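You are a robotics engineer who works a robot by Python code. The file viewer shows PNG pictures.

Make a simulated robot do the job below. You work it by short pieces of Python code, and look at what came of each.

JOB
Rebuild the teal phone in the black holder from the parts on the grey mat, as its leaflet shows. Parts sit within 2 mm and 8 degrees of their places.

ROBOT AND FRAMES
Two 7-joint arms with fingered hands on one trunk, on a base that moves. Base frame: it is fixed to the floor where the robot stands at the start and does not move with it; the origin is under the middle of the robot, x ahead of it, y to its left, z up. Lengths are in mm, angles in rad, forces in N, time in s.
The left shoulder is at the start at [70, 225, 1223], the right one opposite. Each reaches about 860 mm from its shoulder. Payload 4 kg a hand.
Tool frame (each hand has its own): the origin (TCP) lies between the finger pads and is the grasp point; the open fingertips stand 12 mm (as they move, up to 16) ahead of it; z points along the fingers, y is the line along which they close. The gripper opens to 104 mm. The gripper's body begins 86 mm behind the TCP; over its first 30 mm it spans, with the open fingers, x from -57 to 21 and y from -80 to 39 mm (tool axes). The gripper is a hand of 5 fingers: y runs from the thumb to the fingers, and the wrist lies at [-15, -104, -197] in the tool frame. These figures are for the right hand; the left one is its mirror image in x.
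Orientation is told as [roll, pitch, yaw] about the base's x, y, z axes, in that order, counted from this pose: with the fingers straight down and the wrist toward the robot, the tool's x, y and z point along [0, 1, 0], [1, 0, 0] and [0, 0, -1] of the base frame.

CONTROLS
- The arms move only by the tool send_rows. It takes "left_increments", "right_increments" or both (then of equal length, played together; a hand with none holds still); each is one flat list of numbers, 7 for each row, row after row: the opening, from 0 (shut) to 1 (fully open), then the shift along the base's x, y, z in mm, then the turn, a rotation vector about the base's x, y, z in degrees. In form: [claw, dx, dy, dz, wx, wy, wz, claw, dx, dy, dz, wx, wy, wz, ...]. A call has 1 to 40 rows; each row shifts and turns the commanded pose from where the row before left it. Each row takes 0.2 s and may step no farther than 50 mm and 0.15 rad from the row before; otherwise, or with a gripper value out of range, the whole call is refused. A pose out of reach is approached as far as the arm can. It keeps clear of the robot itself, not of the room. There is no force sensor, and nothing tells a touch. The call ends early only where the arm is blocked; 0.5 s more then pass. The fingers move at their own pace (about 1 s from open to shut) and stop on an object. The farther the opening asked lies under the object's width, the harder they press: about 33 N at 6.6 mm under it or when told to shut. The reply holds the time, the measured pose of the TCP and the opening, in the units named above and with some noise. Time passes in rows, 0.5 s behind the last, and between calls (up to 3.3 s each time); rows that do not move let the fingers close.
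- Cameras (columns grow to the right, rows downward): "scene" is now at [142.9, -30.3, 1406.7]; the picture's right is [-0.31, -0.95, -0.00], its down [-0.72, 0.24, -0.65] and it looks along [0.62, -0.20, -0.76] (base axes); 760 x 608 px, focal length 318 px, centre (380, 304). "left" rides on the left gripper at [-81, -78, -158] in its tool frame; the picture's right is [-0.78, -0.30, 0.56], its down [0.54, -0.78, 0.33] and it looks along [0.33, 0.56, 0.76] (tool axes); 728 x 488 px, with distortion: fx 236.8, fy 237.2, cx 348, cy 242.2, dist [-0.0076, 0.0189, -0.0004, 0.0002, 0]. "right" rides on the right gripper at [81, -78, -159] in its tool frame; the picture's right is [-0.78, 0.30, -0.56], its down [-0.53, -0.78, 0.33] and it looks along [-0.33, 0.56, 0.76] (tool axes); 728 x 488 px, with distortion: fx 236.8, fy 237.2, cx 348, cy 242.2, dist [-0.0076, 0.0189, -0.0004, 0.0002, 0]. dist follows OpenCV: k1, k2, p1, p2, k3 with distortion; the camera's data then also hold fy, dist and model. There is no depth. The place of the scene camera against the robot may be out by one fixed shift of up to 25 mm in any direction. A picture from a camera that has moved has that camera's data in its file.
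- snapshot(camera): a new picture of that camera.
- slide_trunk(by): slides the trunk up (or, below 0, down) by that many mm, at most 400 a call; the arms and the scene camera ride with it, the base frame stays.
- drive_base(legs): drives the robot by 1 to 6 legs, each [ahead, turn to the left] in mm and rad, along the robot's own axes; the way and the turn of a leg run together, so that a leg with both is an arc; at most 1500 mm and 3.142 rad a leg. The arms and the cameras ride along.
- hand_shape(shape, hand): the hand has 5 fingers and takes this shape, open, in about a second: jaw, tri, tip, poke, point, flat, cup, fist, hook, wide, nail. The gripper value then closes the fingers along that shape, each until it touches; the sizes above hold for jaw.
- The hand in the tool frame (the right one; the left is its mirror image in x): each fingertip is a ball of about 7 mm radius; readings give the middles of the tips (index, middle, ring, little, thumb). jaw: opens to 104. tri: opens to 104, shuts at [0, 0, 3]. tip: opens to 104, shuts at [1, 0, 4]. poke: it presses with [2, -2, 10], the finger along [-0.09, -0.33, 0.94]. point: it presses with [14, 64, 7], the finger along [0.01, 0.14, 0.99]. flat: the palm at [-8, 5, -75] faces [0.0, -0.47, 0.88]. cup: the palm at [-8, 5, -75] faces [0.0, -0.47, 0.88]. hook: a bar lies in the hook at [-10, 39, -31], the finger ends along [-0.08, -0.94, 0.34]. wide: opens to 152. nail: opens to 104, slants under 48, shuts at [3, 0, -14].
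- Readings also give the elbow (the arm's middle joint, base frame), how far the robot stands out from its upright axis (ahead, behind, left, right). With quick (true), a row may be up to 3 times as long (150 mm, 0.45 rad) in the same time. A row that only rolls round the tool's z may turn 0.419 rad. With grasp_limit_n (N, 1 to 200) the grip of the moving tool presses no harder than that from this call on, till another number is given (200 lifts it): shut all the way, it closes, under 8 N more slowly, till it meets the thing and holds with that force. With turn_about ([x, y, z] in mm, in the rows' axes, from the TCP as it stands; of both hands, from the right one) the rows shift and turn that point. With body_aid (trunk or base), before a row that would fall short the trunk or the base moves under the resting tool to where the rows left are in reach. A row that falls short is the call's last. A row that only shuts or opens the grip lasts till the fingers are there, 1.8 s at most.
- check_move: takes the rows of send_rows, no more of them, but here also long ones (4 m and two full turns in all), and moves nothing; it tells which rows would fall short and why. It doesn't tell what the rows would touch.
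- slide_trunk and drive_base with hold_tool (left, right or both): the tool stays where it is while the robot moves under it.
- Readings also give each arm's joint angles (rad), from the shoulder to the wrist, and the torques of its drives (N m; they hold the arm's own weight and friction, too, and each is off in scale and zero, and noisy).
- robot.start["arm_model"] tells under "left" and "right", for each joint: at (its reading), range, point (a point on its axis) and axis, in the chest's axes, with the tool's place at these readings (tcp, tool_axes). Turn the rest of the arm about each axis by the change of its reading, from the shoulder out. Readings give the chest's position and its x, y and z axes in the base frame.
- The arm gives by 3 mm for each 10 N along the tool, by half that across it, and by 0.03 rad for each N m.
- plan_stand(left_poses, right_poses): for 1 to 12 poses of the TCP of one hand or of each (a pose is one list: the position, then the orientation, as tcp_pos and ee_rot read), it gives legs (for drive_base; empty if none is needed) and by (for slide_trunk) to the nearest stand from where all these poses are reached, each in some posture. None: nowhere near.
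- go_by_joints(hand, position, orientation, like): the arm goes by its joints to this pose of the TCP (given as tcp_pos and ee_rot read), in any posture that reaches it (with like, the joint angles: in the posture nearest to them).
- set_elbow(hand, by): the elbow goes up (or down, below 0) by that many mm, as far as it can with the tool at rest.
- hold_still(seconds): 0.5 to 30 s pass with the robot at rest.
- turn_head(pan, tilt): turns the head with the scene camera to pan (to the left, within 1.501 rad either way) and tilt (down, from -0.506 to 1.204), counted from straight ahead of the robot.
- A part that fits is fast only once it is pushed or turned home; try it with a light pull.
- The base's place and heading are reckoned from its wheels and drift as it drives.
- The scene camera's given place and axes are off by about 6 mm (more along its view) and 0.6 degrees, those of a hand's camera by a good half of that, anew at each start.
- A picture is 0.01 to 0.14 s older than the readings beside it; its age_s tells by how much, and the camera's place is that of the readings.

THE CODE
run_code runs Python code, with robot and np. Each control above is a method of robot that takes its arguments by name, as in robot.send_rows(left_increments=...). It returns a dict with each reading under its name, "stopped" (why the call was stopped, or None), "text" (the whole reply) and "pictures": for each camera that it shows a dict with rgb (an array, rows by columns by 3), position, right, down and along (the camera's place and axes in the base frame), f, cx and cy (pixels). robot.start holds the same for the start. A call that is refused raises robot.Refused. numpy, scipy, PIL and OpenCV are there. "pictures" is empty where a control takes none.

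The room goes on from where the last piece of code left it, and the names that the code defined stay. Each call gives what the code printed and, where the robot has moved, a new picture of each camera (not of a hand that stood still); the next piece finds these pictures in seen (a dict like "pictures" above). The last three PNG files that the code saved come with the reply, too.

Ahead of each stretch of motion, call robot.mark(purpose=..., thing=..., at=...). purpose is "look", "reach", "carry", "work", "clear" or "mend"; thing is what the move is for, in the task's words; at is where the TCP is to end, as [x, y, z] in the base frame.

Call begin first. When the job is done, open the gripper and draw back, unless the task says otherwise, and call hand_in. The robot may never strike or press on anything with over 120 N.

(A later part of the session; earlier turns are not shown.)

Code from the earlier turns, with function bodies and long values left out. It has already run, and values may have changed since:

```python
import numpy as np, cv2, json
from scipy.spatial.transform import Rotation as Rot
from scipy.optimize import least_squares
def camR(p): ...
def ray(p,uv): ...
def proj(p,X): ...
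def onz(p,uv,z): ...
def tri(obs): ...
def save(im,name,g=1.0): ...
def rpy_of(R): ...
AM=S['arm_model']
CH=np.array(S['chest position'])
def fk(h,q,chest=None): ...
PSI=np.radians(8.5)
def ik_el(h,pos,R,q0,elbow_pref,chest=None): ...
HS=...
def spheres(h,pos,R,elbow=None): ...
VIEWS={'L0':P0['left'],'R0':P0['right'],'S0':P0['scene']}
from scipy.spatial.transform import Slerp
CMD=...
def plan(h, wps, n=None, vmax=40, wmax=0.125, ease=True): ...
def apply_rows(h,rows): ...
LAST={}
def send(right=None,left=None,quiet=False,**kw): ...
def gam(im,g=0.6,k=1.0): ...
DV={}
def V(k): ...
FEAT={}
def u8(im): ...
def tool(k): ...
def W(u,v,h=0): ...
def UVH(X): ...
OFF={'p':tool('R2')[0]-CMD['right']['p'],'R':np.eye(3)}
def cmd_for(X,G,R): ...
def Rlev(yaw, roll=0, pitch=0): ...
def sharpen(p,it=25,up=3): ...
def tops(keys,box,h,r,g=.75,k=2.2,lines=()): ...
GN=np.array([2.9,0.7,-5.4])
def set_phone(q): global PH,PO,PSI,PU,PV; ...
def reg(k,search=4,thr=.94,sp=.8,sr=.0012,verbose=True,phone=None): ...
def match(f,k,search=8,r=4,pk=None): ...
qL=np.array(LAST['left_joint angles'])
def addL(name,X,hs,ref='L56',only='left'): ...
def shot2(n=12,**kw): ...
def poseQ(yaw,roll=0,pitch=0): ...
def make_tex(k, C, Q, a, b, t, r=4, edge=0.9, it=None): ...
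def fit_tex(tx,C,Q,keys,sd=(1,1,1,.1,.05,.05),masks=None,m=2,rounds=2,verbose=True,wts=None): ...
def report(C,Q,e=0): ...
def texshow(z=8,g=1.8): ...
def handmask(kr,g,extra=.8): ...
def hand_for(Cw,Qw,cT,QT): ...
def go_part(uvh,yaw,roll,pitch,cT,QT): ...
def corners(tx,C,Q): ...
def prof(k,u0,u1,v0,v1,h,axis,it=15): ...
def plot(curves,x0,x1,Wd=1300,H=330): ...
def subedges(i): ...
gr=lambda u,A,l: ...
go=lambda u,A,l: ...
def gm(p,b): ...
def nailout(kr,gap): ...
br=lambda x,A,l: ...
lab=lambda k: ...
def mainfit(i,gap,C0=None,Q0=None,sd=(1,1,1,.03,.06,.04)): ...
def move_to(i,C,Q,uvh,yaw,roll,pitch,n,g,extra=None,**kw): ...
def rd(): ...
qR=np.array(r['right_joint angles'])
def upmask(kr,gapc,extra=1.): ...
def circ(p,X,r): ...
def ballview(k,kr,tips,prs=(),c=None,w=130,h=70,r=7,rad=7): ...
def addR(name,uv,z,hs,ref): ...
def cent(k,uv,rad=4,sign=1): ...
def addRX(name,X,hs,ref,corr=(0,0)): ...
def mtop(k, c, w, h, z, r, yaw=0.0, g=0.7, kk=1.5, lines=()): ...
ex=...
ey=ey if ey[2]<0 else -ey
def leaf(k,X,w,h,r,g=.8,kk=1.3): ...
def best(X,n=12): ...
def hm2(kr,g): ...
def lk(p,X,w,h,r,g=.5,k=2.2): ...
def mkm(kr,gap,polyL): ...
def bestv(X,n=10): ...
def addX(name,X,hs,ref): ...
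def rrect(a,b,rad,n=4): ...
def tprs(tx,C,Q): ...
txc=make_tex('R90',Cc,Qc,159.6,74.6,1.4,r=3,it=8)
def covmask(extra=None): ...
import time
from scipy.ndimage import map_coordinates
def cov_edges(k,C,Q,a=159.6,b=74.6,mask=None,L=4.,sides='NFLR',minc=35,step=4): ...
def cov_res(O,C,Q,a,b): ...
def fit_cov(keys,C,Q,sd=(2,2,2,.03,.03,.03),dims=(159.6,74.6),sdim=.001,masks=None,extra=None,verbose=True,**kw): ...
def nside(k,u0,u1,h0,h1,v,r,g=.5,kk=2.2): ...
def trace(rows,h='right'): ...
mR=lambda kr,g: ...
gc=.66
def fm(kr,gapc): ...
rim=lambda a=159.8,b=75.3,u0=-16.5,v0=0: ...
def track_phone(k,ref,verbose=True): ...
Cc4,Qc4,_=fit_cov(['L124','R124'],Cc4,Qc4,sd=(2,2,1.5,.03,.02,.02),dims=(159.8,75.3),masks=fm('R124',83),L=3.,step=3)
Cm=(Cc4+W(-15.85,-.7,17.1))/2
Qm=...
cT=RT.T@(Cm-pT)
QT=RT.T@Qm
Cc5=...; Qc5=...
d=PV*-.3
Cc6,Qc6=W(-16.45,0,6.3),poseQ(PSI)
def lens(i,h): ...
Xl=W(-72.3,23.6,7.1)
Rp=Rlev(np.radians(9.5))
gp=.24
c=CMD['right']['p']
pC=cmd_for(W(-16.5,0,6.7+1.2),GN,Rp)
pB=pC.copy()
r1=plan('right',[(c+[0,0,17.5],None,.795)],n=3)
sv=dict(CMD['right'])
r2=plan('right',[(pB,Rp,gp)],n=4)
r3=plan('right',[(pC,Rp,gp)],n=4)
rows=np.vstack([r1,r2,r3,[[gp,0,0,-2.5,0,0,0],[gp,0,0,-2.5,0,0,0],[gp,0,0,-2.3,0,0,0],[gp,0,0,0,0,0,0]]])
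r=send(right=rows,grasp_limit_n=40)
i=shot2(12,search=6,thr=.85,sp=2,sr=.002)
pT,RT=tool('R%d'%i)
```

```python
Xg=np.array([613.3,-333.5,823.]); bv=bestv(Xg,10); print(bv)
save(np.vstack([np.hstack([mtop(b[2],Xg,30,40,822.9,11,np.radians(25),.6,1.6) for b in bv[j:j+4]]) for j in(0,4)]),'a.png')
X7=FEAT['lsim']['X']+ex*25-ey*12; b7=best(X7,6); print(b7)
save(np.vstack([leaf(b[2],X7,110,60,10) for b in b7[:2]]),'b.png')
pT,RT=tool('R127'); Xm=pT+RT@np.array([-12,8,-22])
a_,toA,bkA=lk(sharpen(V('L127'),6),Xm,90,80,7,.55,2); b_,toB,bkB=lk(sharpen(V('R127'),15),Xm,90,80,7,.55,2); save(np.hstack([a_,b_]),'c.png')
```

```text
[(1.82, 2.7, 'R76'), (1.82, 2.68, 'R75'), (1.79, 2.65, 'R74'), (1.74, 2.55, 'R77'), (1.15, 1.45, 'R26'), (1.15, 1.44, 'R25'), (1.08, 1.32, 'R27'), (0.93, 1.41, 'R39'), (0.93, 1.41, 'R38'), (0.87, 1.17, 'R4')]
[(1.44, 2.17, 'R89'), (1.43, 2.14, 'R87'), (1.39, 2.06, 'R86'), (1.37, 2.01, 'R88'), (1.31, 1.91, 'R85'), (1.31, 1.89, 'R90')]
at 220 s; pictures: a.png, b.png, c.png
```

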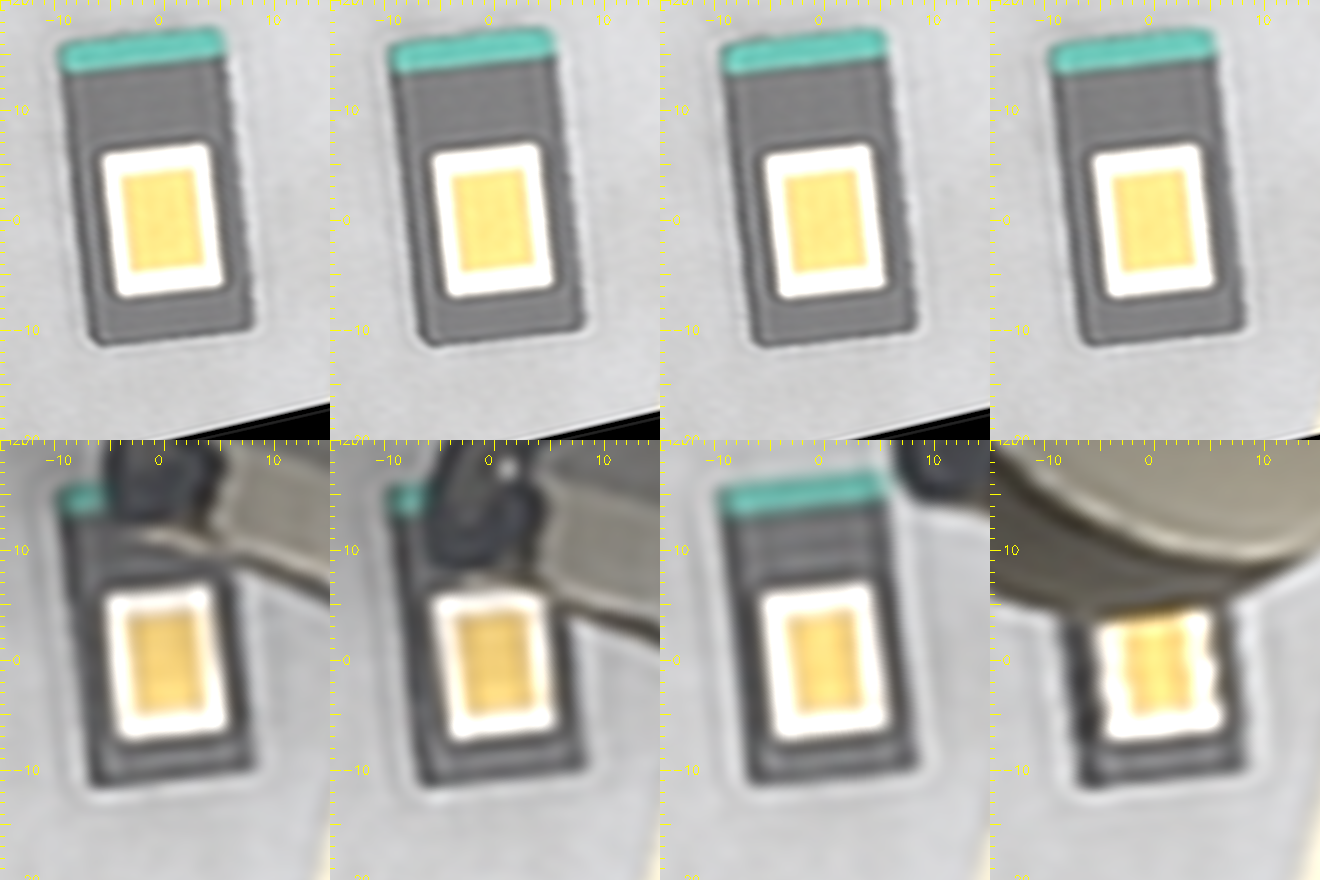

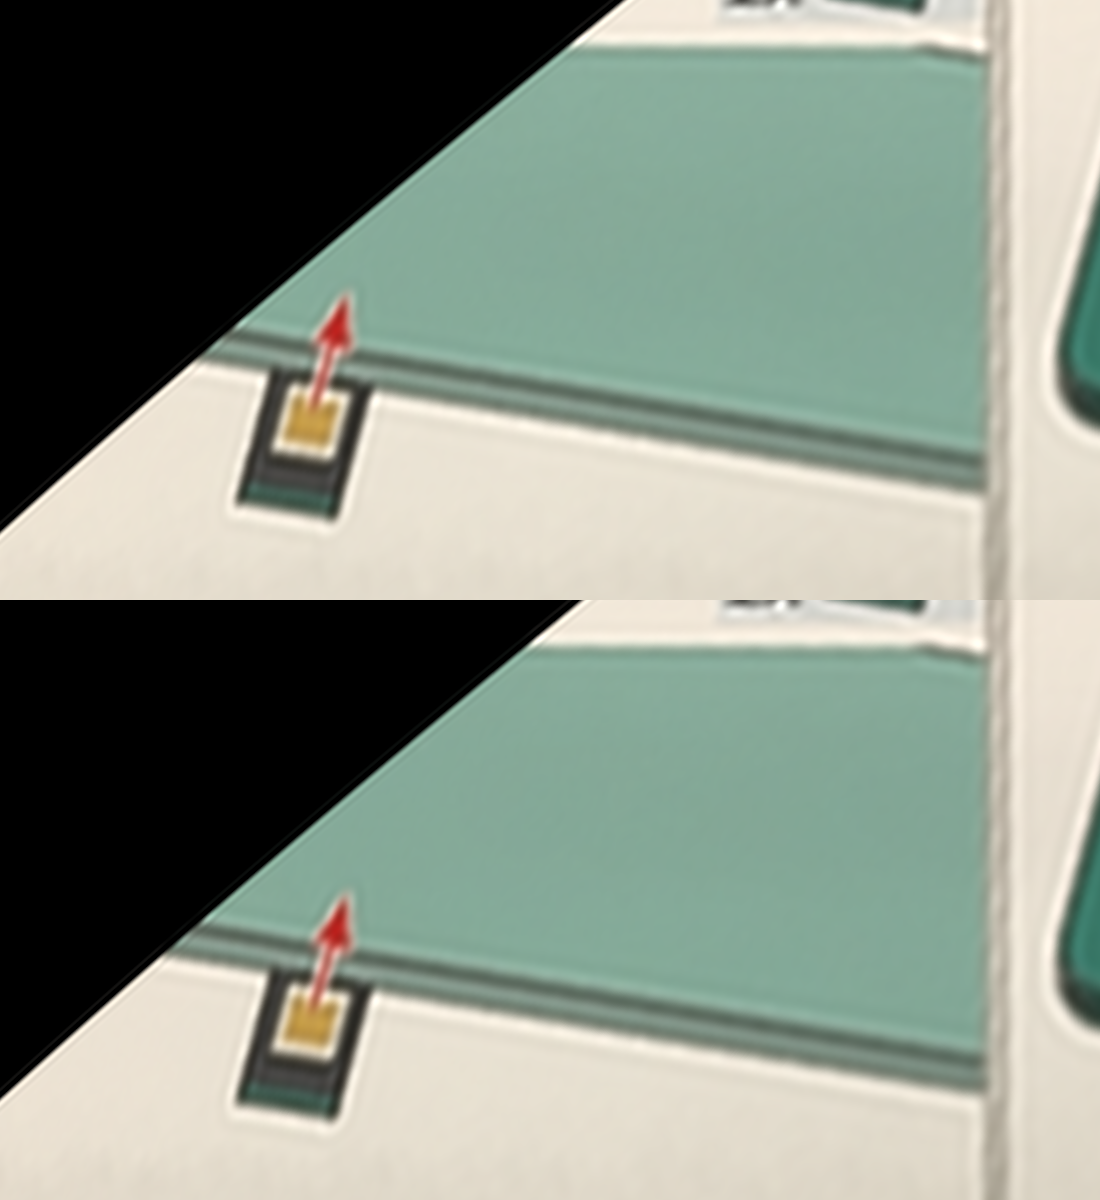

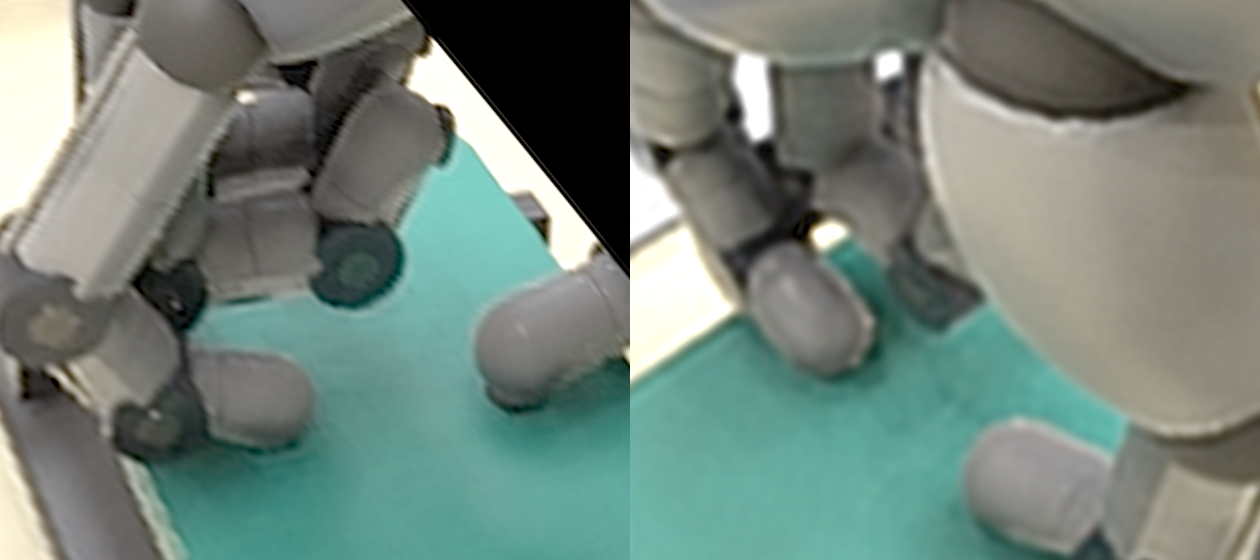

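```python
def t2(uvA,uvB):
    X,e=tri([(V('L127'),bkA(np.array([uvA]))[0]),(V('R127'),bkB(np.array([[uvB[0]-630,uvB[1]]]))[0])]); return (RT.T@(X-pT)).round(1),e
print('mid DIP side face',t2((358,266),(925,296)))
print('idx DIP',t2((152,428),(745,262)))
# lowest visible points on rays through the tool-frame planes x=const
def onx(p,uv,x):
    d=RT.T@ray(p,np.array([uv]))[0]; o=RT.T@(p['position']-pT); return (o+d*(x-o[0])/d[0]).round(1)
for nm,uv,xs in(('midDIP',(358,266),(-2,-6,-9)),('midPIP',(172,298),(-2,-6,-9)),('idxDIP',(152,428),(9,6)),('idxPIP',(50,325),(11,8))):
    print(nm,[onx(V('L127'),bkA(np.array([uv]))[0],x).tolist() for x in xs])
# tray from low views
sc=[]
for k in VIEWS:
    if k not in DV: continue
    p=V(k); d=Xg-p['position']
    if d@p['along']<30: continue
    uv=proj(p,Xg)[0]
    if not(20<uv[0]<708 and 20<uv[1]<468): continue
    J=proj(p,Xg+[0,0,1])[0]-uv; sc.append((round(float(np.linalg.norm(J)),2),k,(-d).round().tolist()))
sc.sort(reverse=True); print(sc[:12])
Cg=np.array([613.3,-333.5,823.4])+np.array([np.cos(np.radians(30.5)),np.sin(np.radians(30.5)),0])*3.0
save(np.vstack([np.hstack([lk(sharpen(V(s[1]),12),Cg,40,30,11,.6,1.5)[0] for s in sc[j:j+3]]) for j in(0,3,6)]),'a.png')
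```

```text
mid DIP side face (array([ -4.2,   4. , -28. ]), [array([-0. ,  0.2]), array([ 0.3, -0.1])])
idx DIP (array([  2.5,  36.8, -13.1]), [array([-0.1, -1.2]), array([-1.4,  0.4])])
midDIP [[-2.0, 4.8, -29.6], [-6.0, 3.5, -27.0], [-9.0, 2.5, -25.0]]
midPIP [[-2.0, 31.6, -29.5], [-6.0, 30.6, -26.8], [-9.0, 29.8, -24.8]]
idxDIP [[9.0, 37.7, -16.5], [6.0, 37.0, -14.3]]
idxPIP [[11.0, 51.3, -37.0], [8.0, 50.7, -35.0]]
[(1.03, 'R93', [-34.0, 17.0, 123.0]), (0.99, 'R111', [-201.0, -64.0, 178.0]), (0.99, 'R110', [-202.0, -63.0, 179.0]), (0.98, 'R99', [-255.0, -13.0, 170.0]), (0.98, 'R98', [-255.0, -14.0, 168.0]), (0.97, 'R97', [-261.0, -13.0, 165.0]), (0.96, 'R96', [-260.0, -14.0, 165.0]), (0.95, 'R109', [-211.0, -60.0, 178.0]), (0.93, 'R95', [-284.0, -19.0, 143.0]), (0.93, 'R47', [-76.0, 168.0, 155.0]), (0.92, 'R48', [-76.0, 168.0, 155.0]), (0.91, 'R107', [-220.0, -54.0, 179.0])]
at 220 s; pictures: a.png
```

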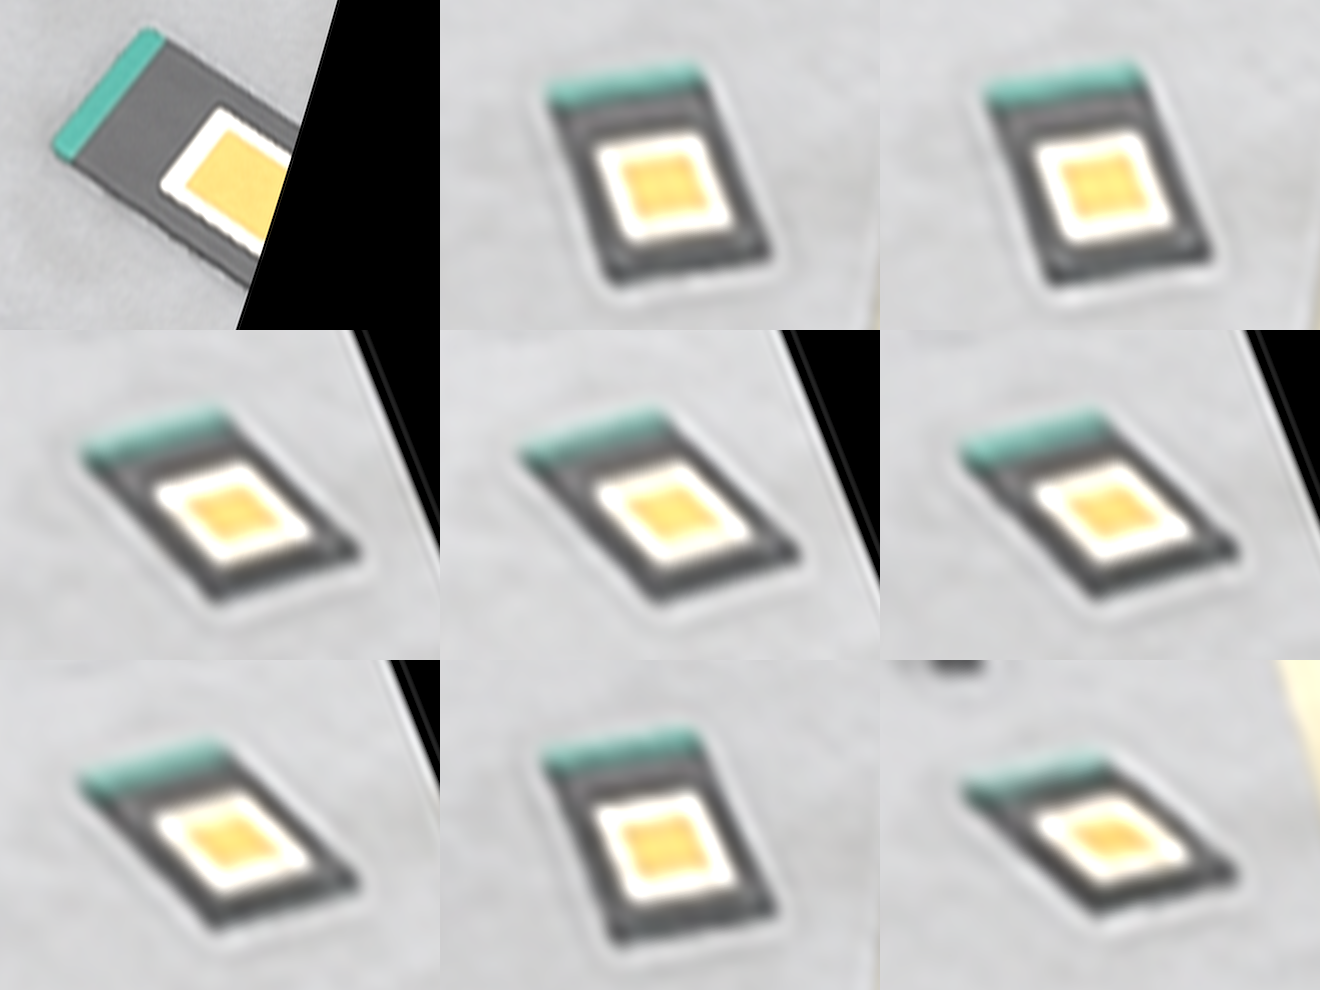

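```python
print(qL,qR,CH, LAST['left_joint angles'], LAST['right_joint angles'])
am=robot.start['arm_model']; print([np.round(j['range'],2).tolist() for j in am['left']['joints']] if 'joints' in am['left'] else am['left'])
for n_ in('ris1','ris2','ris3','ris4','ris5','rs1','bl1','bl2','bl3'): print(n_,FEAT[n_]['X'].round(1),UVH(FEAT[n_]['X']).round(1))
# table edge and things near it, from the right picture
for k,pts in(('R127',[(0,278),(150,335),(300,388),(470,452)]),('R116',[(395,8),(290,190),(200,345),(118,485)])):
    print(k,UVH(onz(V(k),np.array(pts,float),820.)).round(0).tolist())
print(UVH(onz(V('R116'),np.array([(360,112),(395,152),(412,115),(388,72)],float),824.)).round(0).tolist())
```

```text
[ 0.864  0.391 -0.93   1.485  0.998 -1.054  0.131] [ 0.965  0.482 -0.974  1.103  0.712 -0.96   0.442] [ 3.0000e-01 -3.0000e-01  1.2224e+03] [0.845, 0.515, -0.848, 1.477, 1.171, -1.1, 0.143] [0.405, 1.03, -0.864, 2.142, 0.463, -1.084, 0.88]
{'at': [1.19607, 0.14032, -0.90129, 1.55334, 0.51854, -1.78879, 0.9149], 'range': [[-1.15192, 2.96706], [-0.40143, 2.56563], [-2.56563, 2.56563], [0.03491, 2.51327], [-2.86234, 2.86234], [-2.00713, 2.00713], [-3.00197, 3.00197]], 'point': [[69.8, 155.2, 0.1], [69.8, 225.2, 0.0], [161.0, 239.0, -35.8], [380.5, 255.8, -108.7], [433.0, 182.1, -63.5], [505.8, 19.0, 48.5], [538.9, 19.0, 4.6]], 'axis': [[0.0, -1.0, 0.0001], [0.3658, 0.0001, 0.9307], [-0.9215, -0.1399, 0.3622], [-0.206, -0.6146, -0.7615], [-0.3451, 0.7738, -0.5311], [-0.6328, -0.6098, -0.4772], [-0.6021, -0.0001, 0.7984]], 'slides': [False, False, False, False, False, False, False], 'tcp': [610.3, 4.0, -148.7], 'tool_axes': [[0.0, 1.0, 0.0001], [1.0, 0.0, 0.0004], [0.0004, 0.0001, -1.0]]}
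ris1 [ 648.3 -272.3  826. ] [ 57.2 183.5 -14.9]
ris2 [ 602.9 -298.8  826. ] [ 75.9 134.4 -14.9]
ris3 [ 594.9 -249.5  826. ] [ 26.  134.5 -14.9]
ris4 [ 638.6 -226.1  826. ] [ 10.  181.5 -14.9]
ris5 [ 602.9 -137.5  828. ] [-83.2 160.8 -12.9]
rs1 [423.1  43.8 824. ] [-291.5   13.1  -16.9]
bl1 [528.7  93.8 823. ] [-323.5  125.4  -17.9]
bl2 [458.  105.2 823. ] [-346.3   57.5  -17.9]
bl3 [541.2 165.1 823. ] [-391.9  149.4  -17.9]
R127 [[-170.0, -80.0, -21.0], [-107.0, -82.0, -21.0], [-9.0, -80.0, -21.0], [185.0, -76.0, -21.0]]
R116 [[-708.0, -79.0, -21.0], [-127.0, -79.0, -21.0], [14.0, -79.0, -21.0], [75.0, -77.0, -21.0]]
[[-299.0, -52.0, -17.0], [-281.0, 17.0, -17.0], [-397.0, 29.0, -17.0], [-449.0, -38.0, -17.0]]
at 220 s; pictures: none, as the robot has not moved
```

```python
print(HS)
pl0=V('L127'); tl,Rl=tool('L127'); camT=Rl.T@(pl0['position']-tl); camA=Rl.T@camR(pl0); print(camT,camA.round(2))
def fakeL(t,R):
    p=dict(pl0); p['position']=t+R@camT; A=R@camA; p['right'],p['down'],p['along']=A.T; return p
Xs=W(-62.8,-37.65,-3)
qLn=np.array(LAST['left_joint angles']); qRn=np.array(LAST['right_joint angles'])
RP=[]
for uvh,yaw,roll in(((-62.8,-75,-3),99.5,0),((-62.8,-48,-3),99.5,0),((-18,-65,-3),95,-25)):
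    R=Rlev(np.radians(yaw),0,0); R=Rot.from_rotvec(-PU*np.radians(roll)).as_matrix()@R; t=W(*uvh)-R@GN
    q,e=ik_el('right',t,R,qRn,np.array([150,-480,1050.])); P=fk('right',q)[2]; RP.append(spheres('right',t,R,P[3])); print(t.round(),R[:,2].round(2),e.round(2),q.round(2),P[3].round())
RP=np.vstack(RP)
def boxd(S,lo,hi):
    X=UVH(S[:,:3]); d=np.maximum(np.maximum(lo-X,X-hi),0); return (np.linalg.norm(d,axis=1)-S[:,3]).min()
def evalL(cuvh,yaw,pitch,roll,q0=qLn):
    R=Rlev(np.radians(yaw),np.radians(roll),np.radians(pitch)); t=W(*cuvh)-R@camT; p=fakeL(t,R)
    if (Xs-p['position'])@p['along']<40: return None
    uv=proj(p,Xs)[0]
    if not(70<uv[0]<660 and 55<uv[1]<430): return None
    S=spheres('left',t,R); dT=boxd(S,np.array([-900,-80,-130]),np.array([200,500,-21])); dP=boxd(S,np.array([-110,-50,-21]),np.array([75,50,8])); dB=boxd(S,np.array([-460,-55,-21]),np.array([-278,35,10]))
    if min(dT,dP,dB)<15: return None
    q,e=ik_el('left',t,R,q0,np.array([200,380,1030.]))
    if e>.5: return None
    P=fk('left',q)[2]; S=spheres('left',t,R,P[3]); dR=(np.linalg.norm(S[:,None,:3]-RP[None,:,:3],axis=2)-S[:,None,3]-RP[None,:,3]).min()
    lo,hi=np.array(AM['left']['range']).T; mg=np.minimum(q-lo,hi-q).min()
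    res=np.linalg.norm(proj(p,Xs+[0,0,1])[0]-uv); resu=np.linalg.norm(proj(p,Xs+PU)[0]-uv); xb=(S[:-2,0]-S[:-2,3]).min()
    return dict(c=cuvh,ypr=(yaw,pitch,roll),t=t.round(),uv=uv.round(),res=round(res,2),resu=round(resu,2),dT=round(min(dT,dP,dB)),dR=round(dR),mg=round(mg,2),xb=round(xb),q=q.round(2),el=P[3].round(),dq=round(np.abs(q-qLn).max(),2))
rng=np.random.default_rng(0); out=[]; t0=time.time()
while time.time()-t0<60:
    D=rng.uniform(110,200); az=np.radians(rng.uniform(-14,4)); el=np.radians(rng.uniform(10,19))
    cu=(round(-62.8+D*np.sin(az)),round(-37.65-D*np.cos(az)),round(-3+D*np.tan(el)))
    o=evalL(cu,round(rng.uniform(-110,40)),round(rng.uniform(-90,25)),round(rng.uniform(-70,70)))
    if o and o['dR']>20 and o['mg']>.2: out.append(o)
print(len(out))
for o in sorted(out,key=lambda o:-min(o['res'],2.6)-.4*min(o['resu'],2.2)+.5*o['dq']-.01*min(o['xb'],170))[:12]: print({k:(v.tolist() if hasattr(v,'tolist') else v) for k,v in o.items()})
```

```text
[[   0.    0.    0.   15.]
 [ -27.    8.    0.   15.]
 [ -42.   10.  -12.   12.]
 [ -15.   35.  -45.   45.]
 [   0.  -35.  -45.   30.]
 [ -18.  -20. -100.   58.]
 [ -15.  -70. -150.   45.]
 [ -15. -104. -197.   50.]
 [  87.  -88. -172.   32.]
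 [  40.  -90. -175.   25.]]
[ -80.31880208  -79.26880042 -159.70392111] [[-0.78  0.53  0.33]
 [-0.29 -0.78  0.56]
 [ 0.56  0.33  0.76]]
[ 377. -196.  832.] [ 0.  0. -1.] 0.0 [ 0.47  0.99 -0.82  1.94  1.57 -1.19 -1.12] [ 169. -493. 1057.]
[ 403. -192.  832.] [ 0.  0. -1.] 0.0 [ 0.56  0.94 -0.88  1.85  1.59 -1.21 -1.14] [ 191. -483. 1054.]
[ 396. -239.  834.] [ 0.42  0.07 -0.91] 0.0 [-0.07  1.12 -0.38  2.07  1.5  -0.8  -1.45] [  79. -519. 1071.]
19
{'c': (-80, -218, 52), 'ypr': (-17, -70, 46), 't': [387.0, -132.0, 985.0], 'uv': [652.0, 326.0], 'res': 3.78, 'resu': 2.19, 'dT': 96, 'dR': 21, 'mg': 0.35, 'xb': 115, 'q': [0.28, -0.05, -1.52, 1.64, -1.71, -1.43, 0.85], 'el': [162.0, 187.0, 907.0], 'dq': 2.88}
{'c': (-83, -173, 36), 'ypr': (15, -62, 23), 't': [399.0, -45.0, 906.0], 'uv': [655.0, 171.0], 'res': 3.7, 'resu': 4.56, 'dT': 44, 'dR': 22, 'mg': 0.28, 'xb': 95, 'q': [0.08, -0.12, -1.27, 1.51, -1.73, -1.67, 1.15], 'el': [102.0, 167.0, 898.0], 'dq': 2.9}
{'c': (-96, -190, 28), 'ypr': (3, -62, 42), 't': [387.0, -54.0, 934.0], 'uv': [638.0, 124.0], 'res': 3.7, 'resu': 3.65, 'dT': 69, 'dR': 34, 'mg': 0.32, 'xb': 91, 'q': [0.11, -0.08, -1.35, 1.57, -1.77, -1.62, 0.85], 'el': [110.0, 178.0, 898.0], 'dq': 2.94}
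{'c': (-100, -195, 46), 'ypr': (20, -71, -9), 't': [398.0, -53.0, 901.0], 'uv': [641.0, 317.0], 'res': 2.91, 'resu': 3.53, 'dT': 33, 'dR': 23, 'mg': 0.38, 'xb': 91, 'q': [0.08, -0.02, -1.32, 1.49, -1.81, -1.62, 1.72], 'el': [103.0, 198.0, 895.0], 'dq': 2.98}
{'c': (-76, -183, 37), 'ypr': (18, -54, 23), 't': [381.0, -43.0, 884.0], 'uv': [598.0, 140.0], 'res': 2.69, 'resu': 3.67, 'dT': 33, 'dR': 24, 'mg': 0.23, 'xb': 81, 'q': [0.02, -0.17, -1.24, 1.5, -1.68, -1.71, 1.13], 'el': [82.0, 150.0, 901.0], 'dq': 2.85}
{'c': (-81, -232, 51), 'ypr': (-14, -62, 57), 't': [363.0, -118.0, 988.0], 'uv': [655.0, 231.0], 'res': 3.35, 'resu': 2.1, 'dT': 115, 'dR': 30, 'mg': 0.28, 'xb': 86, 'q': [0.18, -0.12, -1.5, 1.63, -1.76, -1.51, 0.59], 'el': [131.0, 165.0, 903.0], 'dq': 2.93}
{'c': (-88, -182, 23), 'ypr': (23, -68, 4), 't': [391.0, -41.0, 882.0], 'uv': [647.0, 209.0], 'res': 3.14, 'resu': 4.29, 'dT': 17, 'dR': 29, 'mg': 0.3, 'xb': 84, 'q': [0.03, -0.1, -1.25, 1.41, -1.83, -1.69, 1.54], 'el': [88.0, 172.0, 897.0], 'dq': 3.0}
{'c': (-56, -227, 51), 'ypr': (0, -74, 29), 't': [372.0, -121.0, 964.0], 'uv': [602.0, 333.0], 'res': 2.78, 'resu': 2.03, 'dT': 87, 'dR': 21, 'mg': 0.26, 'xb': 89, 'q': [0.16, -0.14, -1.46, 1.5, -1.84, -1.57, 1.07], 'el': [125.0, 160.0, 903.0], 'dq': 3.01}
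{'c': (-73, -223, 56), 'ypr': (34, -77, -25), 't': [357.0, -68.0, 922.0], 'uv': [631.0, 416.0], 'res': 3.0, 'resu': 3.58, 'dT': 55, 'dR': 26, 'mg': 0.22, 'xb': 64, 'q': [-0.01, -0.17, -1.27, 1.31, -2.08, -1.79, 1.92], 'el': [73.0, 151.0, 900.0], 'dq': 3.25}
{'c': (-73, -206, 48), 'ypr': (16, -53, 23), 't': [363.0, -54.0, 892.0], 'uv': [578.0, 162.0], 'res': 2.13, 'resu': 2.73, 'dT': 48, 'dR': 33, 'mg': 0.23, 'xb': 65, 'q': [-0.01, -0.17, -1.27, 1.54, -1.7, -1.71, 1.09], 'el': [71.0, 149.0, 901.0], 'dq': 2.87}
{'c': (-96, -223, 42), 'ypr': (17, -58, 21), 't': [344.0, -35.0, 897.0], 'uv': [632.0, 133.0], 'res': 2.39, 'resu': 3.35, 'dT': 57, 'dR': 58, 'mg': 0.3, 'xb': 44, 'q': [-0.08, -0.11, -1.28, 1.59, -1.81, -1.69, 1.15], 'el': [51.0, 171.0, 897.0], 'dq': 2.98}
{'c': (-69, -224, 46), 'ypr': (14, -62, 24), 't': [352.0, -69.0, 918.0], 'uv': [594.0, 204.0], 'res': 2.19, 'resu': 2.4, 'dT': 69, 'dR': 39, 'mg': 0.23, 'xb': 56, 'q': [-0.01, -0.17, -1.33, 1.51, -1.83, -1.7, 1.1], 'el': [71.0, 150.0, 900.0], 'dq': 3.01}
at 220 s; pictures: none, as the robot has not moved
```

```python
def finger_balls(g=11.):
    a=np.linspace(0,1,6)[:,None]; L=[]
    for P,Qq,r in(([3,g/2+7,-12.8],[3,g/2+24,-14],6.6),([3,g/2+24,-14],[3,g/2+39,-35],8),([3,g/2+39,-35],[3,g/2+22,-72],9.5),([2.6,-g/2-8,-14.5],[1.5,-g/2-29,-21.5],8.2),([-12,4,-28],[-12,30,-28],8),([-28,4,-36],[-28,28,-36],8)):
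        L+=[(*c,r) for c in np.array(P)*(1-a)+np.array(Qq)*a]
    return np.array(L)
Rins=Rlev(np.radians(99.5)); FB=finger_balls(); tI=W(-62.8,-60,-3.5)-Rins@GN; FBw=np.c_[FB[:,:3]@Rins.T+tI,FB[:,3]]
def vis(cam,X,S):
    d=X-cam; L=np.linalg.norm(d); d=d/L; t=np.clip((S[:,:3]-cam)@d,0,L); return (np.linalg.norm(cam+t[:,None]*d-S[:,:3],axis=1)-S[:,3]).min()
out=[]; t0=time.time(); n=0
while time.time()-t0<90:
    D=rng.uniform(100,220); az=np.radians(rng.uniform(-80,-45)); el=np.radians(rng.uniform(-6,22))
    cu=(round(-62.8+D*np.sin(az)),round(-37.65-D*np.cos(az)),round(-3+D*np.tan(el))); cam=W(*cu)
    vz=min(vis(cam,W(u,-38.5,-2.5),FBw) for u in(-70,-56))
    if vz<.5: continue
    o=evalL(cu,round(rng.uniform(-150,0)),round(rng.uniform(-80,25)),round(rng.uniform(-70,70)))
    if o and o['dR']>20 and o['mg']>.25:
        R=Rlev(*np.radians([o['ypr'][0],o['ypr'][2],o['ypr'][1]])); own=vis(cam,Xs,spheres('left',o['t'],R)[:7])
        if own>0: o['az']=round(np.degrees(az)); o['elv']=round(np.degrees(el)); o['vz']=round(vz,1); out.append(o)
print(len(out))
for o in sorted(out,key=lambda o:-min(o['res'],2.6)+.7*o['dq']-.01*min(o['xb'],170)+.02*max(o['elv']-8,0))[:14]: print({k:(v.tolist() if hasattr(v,'tolist') else v) for k,v in o.items()})
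```

```text
27
{'c': (-250, -76, 64), 'ypr': (-77, -72, 24), 't': [479.0, -138.0, 964.0], 'uv': [606.0, 335.0], 'res': 2.67, 'resu': 0.86, 'dT': 20, 'dR': 22, 'mg': 0.8, 'xb': 281, 'q': [0.63, 0.4, -1.28, 1.58, 0.48, 0.51, -0.08], 'el': [258.0, 336.0, 975.0], 'dq': 1.61, 'az': -78, 'elv': 19, 'vz': 0.8}
{'c': (-269, -113, 35), 'ypr': (-65, -60, 62), 't': [460.0, -54.0, 978.0], 'uv': [647.0, 103.0], 'res': 3.25, 'resu': 0.71, 'dT': 31, 'dR': 73, 'mg': 0.57, 'xb': 203, 'q': [0.5, 0.57, -1.39, 1.94, 1.41, 0.68, -1.77], 'el': [212.0, 387.0, 972.0], 'dq': 1.91, 'az': -70, 'elv': 10, 'vz': 0.7}
{'c': (-260, -91, 38), 'ypr': (-57, -57, 40), 't': [508.0, -56.0, 927.0], 'uv': [613.0, 98.0], 'res': 2.48, 'resu': 0.65, 'dT': 23, 'dR': 68, 'mg': 0.69, 'xb': 230, 'q': [0.54, 0.53, -1.33, 1.83, 1.69, 0.57, -1.64], 'el': [225.0, 375.0, 972.0], 'dq': 1.78, 'az': -75, 'elv': 11, 'vz': 3.9}
{'c': (-194, -128, -16), 'ypr': (-48, -69, 59), 't': [458.0, -87.0, 939.0], 'uv': [563.0, 133.0], 'res': 2.9, 'resu': 1.5, 'dT': 22, 'dR': 22, 'mg': 0.73, 'xb': 191, 'q': [0.46, 0.33, -1.49, 1.67, 1.34, 1.02, -1.81], 'el': [212.0, 314.0, 938.0], 'dq': 2.12, 'az': -56, 'elv': -5, 'vz': 3.0}
{'c': (-202, -144, -4), 'ypr': (-44, -73, 48), 't': [449.0, -78.0, 940.0], 'uv': [595.0, 170.0], 'res': 2.86, 'resu': 1.48, 'dT': 25, 'dR': 36, 'mg': 0.77, 'xb': 185, 'q': [0.45, 0.37, -1.5, 1.72, 1.35, 1.05, -1.69], 'el': [208.0, 326.0, 940.0], 'dq': 2.15, 'az': -53, 'elv': 0, 'vz': 0.6}
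{'c': (-184, -146, -10), 'ypr': (-39, -74, 46), 't': [451.0, -83.0, 932.0], 'uv': [579.0, 173.0], 'res': 2.82, 'resu': 1.7, 'dT': 28, 'dR': 26, 'mg': 0.71, 'xb': 181, 'q': [0.43, 0.31, -1.51, 1.66, 1.36, 1.11, -1.71], 'el': [205.0, 307.0, 932.0], 'dq': 2.21, 'az': -48, 'elv': -3, 'vz': 1.1}
{'c': (-240, -98, 38), 'ypr': (-69, -51, 64), 't': [484.0, -89.0, 967.0], 'uv': [604.0, 92.0], 'res': 3.1, 'resu': 0.76, 'dT': 26, 'dR': 35, 'mg': 0.63, 'xb': 225, 'q': [0.57, 0.47, -1.39, 1.88, 1.68, 0.6, -2.03], 'el': [236.0, 357.0, 969.0], 'dq': 2.17, 'az': -71, 'elv': 12, 'vz': 1.1}
{'c': (-199, -166, -8), 'ypr': (-48, -67, 65), 't': [414.0, -85.0, 955.0], 'uv': [579.0, 165.0], 'res': 2.63, 'resu': 1.39, 'dT': 64, 'dR': 31, 'mg': 0.73, 'xb': 158, 'q': [0.4, 0.34, -1.53, 1.78, 1.33, 1.07, -2.04], 'el': [193.0, 316.0, 930.0], 'dq': 2.18, 'az': -47, 'elv': -2, 'vz': 0.5}
{'c': (-227, -171, -11), 'ypr': (-43, -77, 51), 't': [409.0, -53.0, 947.0], 'uv': [614.0, 176.0], 'res': 2.63, 'resu': 1.33, 'dT': 42, 'dR': 62, 'mg': 0.73, 'xb': 156, 'q': [0.39, 0.44, -1.54, 1.78, 1.22, 1.14, -1.7], 'el': [187.0, 346.0, 938.0], 'dq': 2.24, 'az': -51, 'elv': -2, 'vz': 1.2}
{'c': (-232, -163, -14), 'ypr': (-78, -68, 69), 't': [381.0, -122.0, 958.0], 'uv': [563.0, 292.0], 'res': 2.17, 'resu': 0.92, 'dT': 29, 'dR': 23, 'mg': 0.75, 'xb': 188, 'q': [0.48, 0.44, -1.52, 1.76, 0.9, 0.8, -1.42], 'el': [212.0, 347.0, 950.0], 'dq': 1.9, 'az': -54, 'elv': -3, 'vz': 2.1}
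{'c': (-240, -86, 54), 'ypr': (-56, -54, 37), 't': [520.0, -74.0, 929.0], 'uv': [641.0, 106.0], 'res': 2.85, 'resu': 0.83, 'dT': 35, 'dR': 59, 'mg': 0.7, 'xb': 243, 'q': [0.58, 0.48, -1.33, 1.82, -1.22, -0.55, 1.33], 'el': [240.0, 360.0, 973.0], 'dq': 2.39, 'az': -75, 'elv': 17, 'vz': 2.6}
{'c': (-255, -119, -1), 'ypr': (-71, -56, 64), 't': [453.0, -84.0, 938.0], 'uv': [525.0, 156.0], 'res': 1.86, 'resu': 0.62, 'dT': 18, 'dR': 31, 'mg': 0.69, 'xb': 206, 'q': [0.5, 0.5, -1.43, 1.82, 1.3, 0.65, -1.69], 'el': [216.0, 367.0, 962.0], 'dq': 1.83, 'az': -67, 'elv': 0, 'vz': 1.9}
{'c': (-244, -152, -16), 'ypr': (-72, -64, 65), 't': [409.0, -100.0, 941.0], 'uv': [531.0, 230.0], 'res': 1.77, 'resu': 0.77, 'dT': 26, 'dR': 24, 'mg': 0.73, 'xb': 189, 'q': [0.47, 0.47, -1.51, 1.78, 1.08, 0.78, -1.54], 'el': [210.0, 357.0, 954.0], 'dq': 1.88, 'az': -58, 'elv': -3, 'vz': 2.1}
{'c': (-241, -70, 58), 'ypr': (-62, -36, 29), 't': [532.0, -84.0, 869.0], 'uv': [521.0, 91.0], 'res': 1.7, 'resu': 0.65, 'dT': 31, 'dR': 46, 'mg': 0.78, 'xb': 269, 'q': [0.63, 0.43, -1.27, 1.73, -0.36, -0.42, 0.65], 'el': [256.0, 344.0, 976.0], 'dq': 1.53, 'az': -80, 'elv': 19, 'vz': 1.3}
at 220 s; pictures: none, as the robot has not moved
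```

```python
from scipy.optimize import minimize
loL,hiL=np.array(AM['left']['range']).T
def boxds(S,lo,hi):
    X=UVH(S[:,:3]); d=np.maximum(np.maximum(lo-X,X-hi),0); ins=np.minimum(np.minimum(X-lo,hi-X).min(1),1e3); return np.where(d.sum(1)>0,np.linalg.norm(d,axis=1),-ins)-S[:,3]
def infoq(q):
    t,R,P=fk('left',q); p=fakeL(t,R); c=UVH(p['position']); d=c-np.array([-62.8,-37.65,-3]); D=np.hypot(d[0],d[1]); az=np.degrees(np.arctan2(d[0],-d[1])); el=np.degrees(np.arctan2(d[2],D))
    v=Xs-p['position']; z=v@p['along']; xy=np.array([v@p['right'],v@p['down']])/max(z,20)*237+[348,242]
    S=spheres('left',t,R,P[3]); dT=np.minimum(np.minimum(boxds(S,np.array([-900,-80,-130]),np.array([200,500,-21])),boxds(S,np.array([-110,-50,-21]),np.array([75,50,8]))),boxds(S,np.array([-460,-55,-21]),np.array([-278,35,10])))
    dR=(np.linalg.norm(S[:,None,:3]-RP[None,:,:3],axis=2)-S[:,None,3]-RP[None,:,3]).min(1); own=vis(p['position'],Xs,S[:7])
    return dict(t=t,R=R,P=P,c=c,D=D,az=az,el=el,z=z,xy=xy,dT=dT,dR=dR,own=own,xb=(S[:-2,0]-S[:-2,3]),p=p)
def optL(az,el,q0):
    h=lambda x:np.maximum(x,0)
    def f(q):
        o=infoq(q)
        return np.r_[(o['az']-az)/2,(o['el']-el)/1.,(o['z']-80)/25,h(60-o['xy'][0])/5,h(o['xy'][0]-650)/5,h(50-o['xy'][1])/5,h(o['xy'][1]-435)/5,h(22-o['dT'])/2,h(28-o['dR'])/2,h(6-o['own'])/2,h(140-o['xb'])/10,h(.3-np.minimum(q-loL,hiL-q))*20,(q-qLn)*.7,h(40-o['z'])/2]
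    s=least_squares(f,np.clip(q0,loL+.05,hiL-.05),bounds=(loL+.02,hiL-.02),max_nfev=80); return s.x,s.cost
SOL={}
for az,el in((-4,15),(-52,-3),(-62,2),(-75,10)):
    rs=[]
    for j in range(14):
        q0=qLn+rng.normal(0,1,7)*[.3,.2,.3,.3,1,.7,1.]*(j>0); q,c=optL(az,el,q0); rs.append((c,q))
    rs.sort(key=lambda a:a[0]); SOL[(az,el)]=rs; last=None
    for c,q in rs[:6]:
        if last is not None and np.abs(q-last).max()<.2: continue
        last=q; o=infoq(q); uv=proj(o['p'],Xs)[0]
        print((az,el),'cost %.1f'%c,'q',q.round(2),'cam',o['c'].round(),'az %.0f el %.0f'%(o['az'],o['el']),'uv',uv.round(),'res %.2f %.2f'%(np.linalg.norm(proj(o['p'],Xs+[0,0,1])[0]-uv),np.linalg.norm(proj(o['p'],Xs+PU)[0]-uv)),'t',o['t'].round(),'rpy',np.degrees(rpy_of(o['R'])).round(),'dT %d dR %d xb %d'%(o['dT'].min(),o['dR'].min(),o['xb'].min()))
```

```text
(-4, 15) cost 2.0 q [ 0.24 -0.03 -1.34  1.53  0.05 -1.12  1.1 ] cam [ -77. -241.   52.] az -4 el 15 uv [40. 36.] res 4.73 2.22 t [ 250. -208.  702.] rpy [-21.  13. -25.] dT 21 dR 39 xb 139
(-4, 15) cost 2.6 q [ 0.33 -0.11 -1.56  1.21  2.12  0.39 -0.52] cam [ -79. -244.   53.] az -5 el 15 uv [40. 36.] res 3.06 4.11 t [ 273. -332.  759.] rpy [-62.  -7. -14.] dT 21 dR 44 xb 139
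(-52, -3) cost 1.8 q [ 0.08  0.18 -1.02  1.62  0.59  0.8  -1.38] cam [-180. -129.  -11.] az -52 el -3 uv [663. 167.] res 5.01 2.10 t [441. -95. 967.] rpy [ 106.  -53. -112.] dT 21 dR 27 xb 139
(-52, -3) cost 1.9 q [ 0.48  0.34 -1.47  1.78  0.06  0.45 -1.04] cam [-214. -155.  -13.] az -52 el -3 uv [675. 451.] res 4.47 2.57 t [ 298. -202.  960.] rpy [ 104.  -14. -148.] dT 41 dR 27 xb 195
(-52, -3) cost 2.0 q [ 0.08  0.21 -1.02  1.65  0.38  0.76 -1.21] cam [-190. -136.  -11.] az -52 el -3 uv [662. 222.] res 4.57 1.64 t [ 417. -110.  977.] rpy [ 111.  -47. -123.] dT 21 dR 27 xb 138
(-52, -3) cost 2.2 q [ 0.72  0.25 -1.84  1.65 -1.31 -1.54  1.28] cam [-175. -125.  -10.] az -52 el -3 uv [594.  42.] res 3.93 2.94 t [478. -52. 913.] rpy [ 73. -55. -70.] dT 21 dR 27 xb 214
(-62, 2) cost 1.9 q [ 0.05  0.26 -0.93  1.75  0.7   0.6  -1.36] cam [-217. -121.    3.] az -62 el 2 uv [667. 105.] res 4.49 1.58 t [461. -66. 959.] rpy [  92.  -53. -102.] dT 21 dR 52 xb 139
(-62, 2) cost 1.9 q [ 0.38  0.32 -1.66  1.67  2.04  0.05  1.29] cam [-237. -133.    4.] az -61 el 2 uv [677.  33.] res 2.82 2.57 t [ 210. -211.  821.] rpy [-155.   65.  -67.] dT 21 dR 93 xb 138
(-62, 2) cost 2.5 q [ 0.63  0.13 -1.74  1.75  0.31 -0.74 -2.05] cam [-227. -129.    4.] az -61 el 2 uv [631. 446.] res 3.40 1.95 t [ 270. -225.  779.] rpy [  64.   59. -174.] dT 21 dR 60 xb 162
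(-62, 2) cost 2.5 q [ 0.75  0.39 -1.82  1.76 -1.47 -1.35  1.31] cam [-214. -119.    3.] az -62 el 2 uv [675.  34.] res 5.11 2.17 t [472. -47. 946.] rpy [ 84. -53. -89.] dT 21 dR 57 xb 224
(-62, 2) cost 2.7 q [ 0.46  0.36 -1.4   1.77 -1.3  -0.93  1.01] cam [-206. -116.    3.] az -61 el 2 uv [516.  46.] res 2.57 1.48 t [496. -63. 902.] rpy [ 66. -42. -73.] dT 21 dR 27 xb 199
(-62, 2) cost 2.8 q [ 0.39  0.3  -1.65  1.78  2.36  0.11  1.38] cam [-235. -135.    5.] az -61 el 2 uv [666. 125.] res 2.14 2.12 t [ 228. -221.  866.] rpy [ 155.   60. -106.] dT 21 dR 86 xb 136
(-75, 10) cost 2.0 q [-0.02  0.19 -0.63  1.84  0.33  0.1  -0.81] cam [-255.  -91.   34.] az -74 el 10 uv [675.  34.] res 3.73 0.91 t [509. -40. 935.] rpy [ 63. -51. -84.] dT 21 dR 79 xb 150
(-75, 10) cost 2.1 q [-0.03  0.15 -0.6   1.83 -0.1   0.06 -0.4 ] cam [-252.  -90.   33.] az -74 el 10 uv [659.  35.] res 3.45 0.91 t [513. -43. 928.] rpy [ 60. -50. -81.] dT 21 dR 75 xb 149
(-75, 10) cost 2.1 q [ 0.04  0.26 -0.72  1.84  0.98  0.16 -1.4 ] cam [-256.  -91.   34.] az -74 el 10 uv [675.  34.] res 3.72 0.90 t [509. -40. 935.] rpy [ 63. -51. -84.] dT 21 dR 79 xb 159
(-75, 10) cost 2.5 q [-0.01  0.15 -0.62  1.82  1.21  0.02 -1.68] cam [-249.  -90.   33.] az -74 el 10 uv [635.  38.] res 3.06 0.90 t [517. -46. 918.] rpy [ 56. -49. -78.] dT 21 dR 70 xb 155
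(-75, 10) cost 2.8 q [ 0.36  0.53 -1.46  1.8   0.81 -0.49  1.96] cam [-275.  -98.   37.] az -74 el 10 uv [676.  33.] res 4.17 0.68 t [ 231. -109.  748.] rpy [-74.  59. -10.] dT 21 dR 112 xb 158
(-75, 10) cost 2.9 q [ 0.51  0.42 -1.26  1.75 -0.89 -0.57  1.01] cam [-232.  -86.   30.] az -74 el 11 uv [538.  45.] res 2.13 0.89 t [528. -64. 868.] rpy [ 40. -40. -67.] dT 21 dR 47 xb 235
at 220 s; pictures: none, as the robot has not moved
```

```python
def optL2(az,el,q0,xm=80,ym=62):
    h=lambda x:np.maximum(x,0)
    def f(q):
        o=infoq(q)
        return np.r_[(o['az']-az)/1,(o['el']-el)/1.,(o['D']-170)/25,h(xm-o['xy'][0])/3,h(ym-o['xy'][1])/3,h(22-o['dT'])/1,h(28-o['dR'])/2,h(6-o['own'])/2,h(135-o['xb'])/5,h(.3-np.minimum(q-loL,hiL-q))*20,(q-qLn)*.5]
    s=least_squares(f,q0,bounds=(loL+.02,hiL-.02),max_nfev=120); return s.x,s.cost
for xm,ym,el in((70,55,15),(100,70,15),(100,70,18),(130,60,16)):
    q,c=optL2(-2,el,SOL[(-4,15)][0][1],xm,ym); o=infoq(q); uv=proj(o['p'],Xs)[0]
    print('cost %.1f'%c,'q',q.round(2),'cam',o['c'].round(),'az %.0f el %.0f'%(o['az'],o['el']),'uv',uv.round(),'res %.2f %.2f'%(np.linalg.norm(proj(o['p'],Xs+[0,0,1])[0]-uv),np.linalg.norm(proj(o['p'],Xs+PU)[0]-uv)),'t',o['t'].round(),'rpy',np.degrees(rpy_of(o['R'])).round(),'dT %d dR %d xb %d'%(o['dT'].min(),o['dR'].min(),o['xb'].min()),'elbow',o['P'][3].round()); SOL[(xm,ym,el)]=q
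# tray: part axes x = towards the inner (dark) end
Qg=poseQ(np.radians(210.5)); Cg=np.array([613.3,-333.5,823.2])-Qg[:,0]*3.05
txg=make_tex('R76',Cg,Qg,15,27.5,1.6,r=6,edge=.7,it=8)
for t_ in(1.2,1.6,2.0):
    txg['t']=t_; C_,Q_=fit_tex(txg,Cg,Qg,['R76','R27','R111','R47','R99','L107'],sd=(1,1,1,.03,.005,.005))
save(cv2.resize(u8(gam(txg['T'],.7,1.4)),None,fx=4,fy=4),'a.png'); save(texshow(8),'b.png')
```

```text
cost 1.4 q [ 0.23 -0.05 -1.35  1.52 -0.   -1.1   1.17] cam [ -70. -243.   53.] az -2 el 15 uv [53. 43.] res 4.29 2.16 t [ 252. -217.  703.] rpy [-21.  11. -22.] dT 21 dR 40 xb 134 elbow [151. 190. 904.]
cost 2.0 q [ 0.27 -0.04 -1.41  1.54 -0.05 -1.13  1.26] cam [ -70. -250.   55.] az -2 el 15 uv [91. 63.] res 3.29 1.87 t [ 253. -216.  708.] rpy [-20.   9. -21.] dT 21 dR 40 xb 134 elbow [161. 193. 906.]
cost 1.4 q [ 0.24 -0.04 -1.35  1.56 -0.01 -1.15  1.19] cam [ -70. -242.   64.] az -2 el 18 uv [91. 63.] res 3.32 1.92 t [ 252. -216.  715.] rpy [-21.  12. -21.] dT 21 dR 35 xb 134 elbow [152. 191. 904.]
cost 2.0 q [ 0.3  -0.03 -1.47  1.56 -0.09 -1.15  1.41] cam [ -70. -250.   59.] az -2 el 16 uv [124.  55.] res 2.91 1.76 t [ 254. -215.  712.] rpy [-21.   9. -16.] dT 21 dR 42 xb 134 elbow [169. 196. 908.]
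top centre [ 615.87 -331.87  823.38] uvh [110.67 141.75 -17.49] yaw -149.21 (to phone -158.63) left-up -0.7 far-down -0.2 err 5.2
top centre [ 615.87 -331.87  823.4 ] uvh [110.67 141.75 -17.46] yaw -149.21 (to phone -158.63) left-up -1.0 far-down -0.2 err 5.3
top centre [ 615.87 -331.87  823.41] uvh [110.67 141.75 -17.45] yaw -149.16 (to phone -158.58) left-up -1.1 far-down -0.2 err 5.6
at 220 s; pictures: a.png
```

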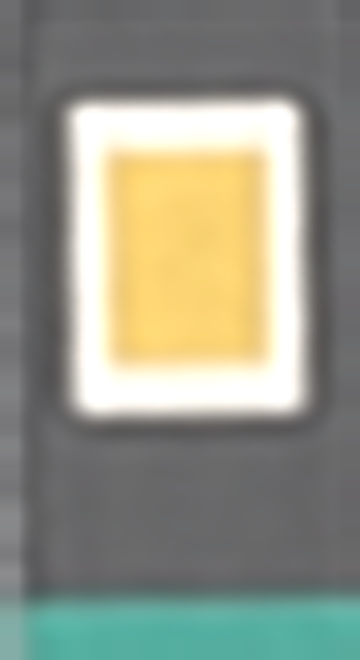

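```python
def pr1(k,C,d,e,s,ts,ch=None):
    p=V(k); I=p['rgb'].mean(2) if ch is None else ch(p['rgb'].astype(np.float32)); o=0
    for t in ts:
        uv=proj(p,C+d*s[:,None]+e*t); o=o+map_coordinates(I,[uv[:,1],uv[:,0]],order=3,mode='nearest')/len(ts)
    return o
def cross(s,y,a,b,lvl=None):
    m=(s>=a)&(s<=b); ss,yy=s[m],y[m]; lvl=(yy[:3].mean()+yy[-3:].mean())/2 if lvl is None else lvl; j=np.where(np.diff(np.sign(yy-lvl))!=0)[0]
    return np.nan if len(j)==0 else float(ss[j[0]]+(lvl-yy[j[0]])/(yy[j[0]+1]-yy[j[0]])*(ss[1]-ss[0]))
Cg=np.array([615.87,-331.87,823.3]); Qg=poseQ(np.radians(210.7)); s=np.arange(-18,18,.05)
for k in('R76','R75','R74','R77','R93','R27'):
    y=pr1(k,Cg,Qg[:,1],Qg[:,0],s,np.arange(-10,-5,.5)); y2=pr1(k,Cg,Qg[:,1],Qg[:,0],s,np.arange(11,12.6,.5)); y3=pr1(k,Cg,Qg[:,0],Qg[:,1],s,np.arange(-2,2.1,.5)); y4=pr1(k,Cg,Qg[:,1],Qg[:,0],s,np.arange(-2.8,-1.8,.3))
    y5=pr1(k,Cg,Qg[:,0],Qg[:,1],s,np.arange(-2,2.1,.5),lambda I:I[...,1]-I[...,0])
    print(k,(Qg.T@(V(k)['position']-Cg)).round(),'sides',np.round([cross(s,y,-9.5,-5.5),cross(s,y,5.5,9.5),cross(s,y2,-9.5,-5.5),cross(s,y2,5.5,9.5)],2),'ends',np.round([cross(s,y5,-16,-12.5),cross(s,y5,-12.5,-9),cross(s,y3,12,16)],2),'sim',np.round([cross(s,y3,-5.2,-2.4),cross(s,y3,8.5,11.5),cross(s,y4,-6.5,-3.5),cross(s,y4,3.3,6.3)],2))
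save(np.hstack([mtop(k,Cg,24,36,823.3,20,np.radians(210.7),.6,1.5) for k in('R76','R93','R111')]),'a.png')
```

```text
R76 [-22. -47. 161.] sides [-8.24  7.05 -8.12  7.26] ends [-13.93 -11.28  13.91] sim [-3.48  9.42 -5.06  4.47]
R75 [-22. -47. 161.] sides [-8.31  7.08 -8.12  7.31] ends [-13.91 -11.28  13.93] sim [-3.47  9.43 -5.05  4.5 ]
R74 [-23. -47. 165.] sides [-8.12  7.27 -7.88  7.53] ends [-13.81 -11.17  14.06] sim [-3.38  9.55 -4.85  4.65]
R77 [-23. -47. 170.] sides [-8.22  7.08 -8.05  7.38] ends [-13.81 -11.2   13.98] sim [-3.43  9.49 -5.02  4.54]
R93 [ 24. -32. 122.] sides [-8.16  7.41 -5.71  5.62] ends [-13.75 -11.27  13.69] sim [-3.36  9.06 -4.82  4.64]
R27 [  3. -99. 183.] sides [-8.44  7.   -8.36  7.43] ends [-13.89 -10.74  14.07] sim [-3.54  9.82 -5.24  4.66]
at 220 s; pictures: a.png
```

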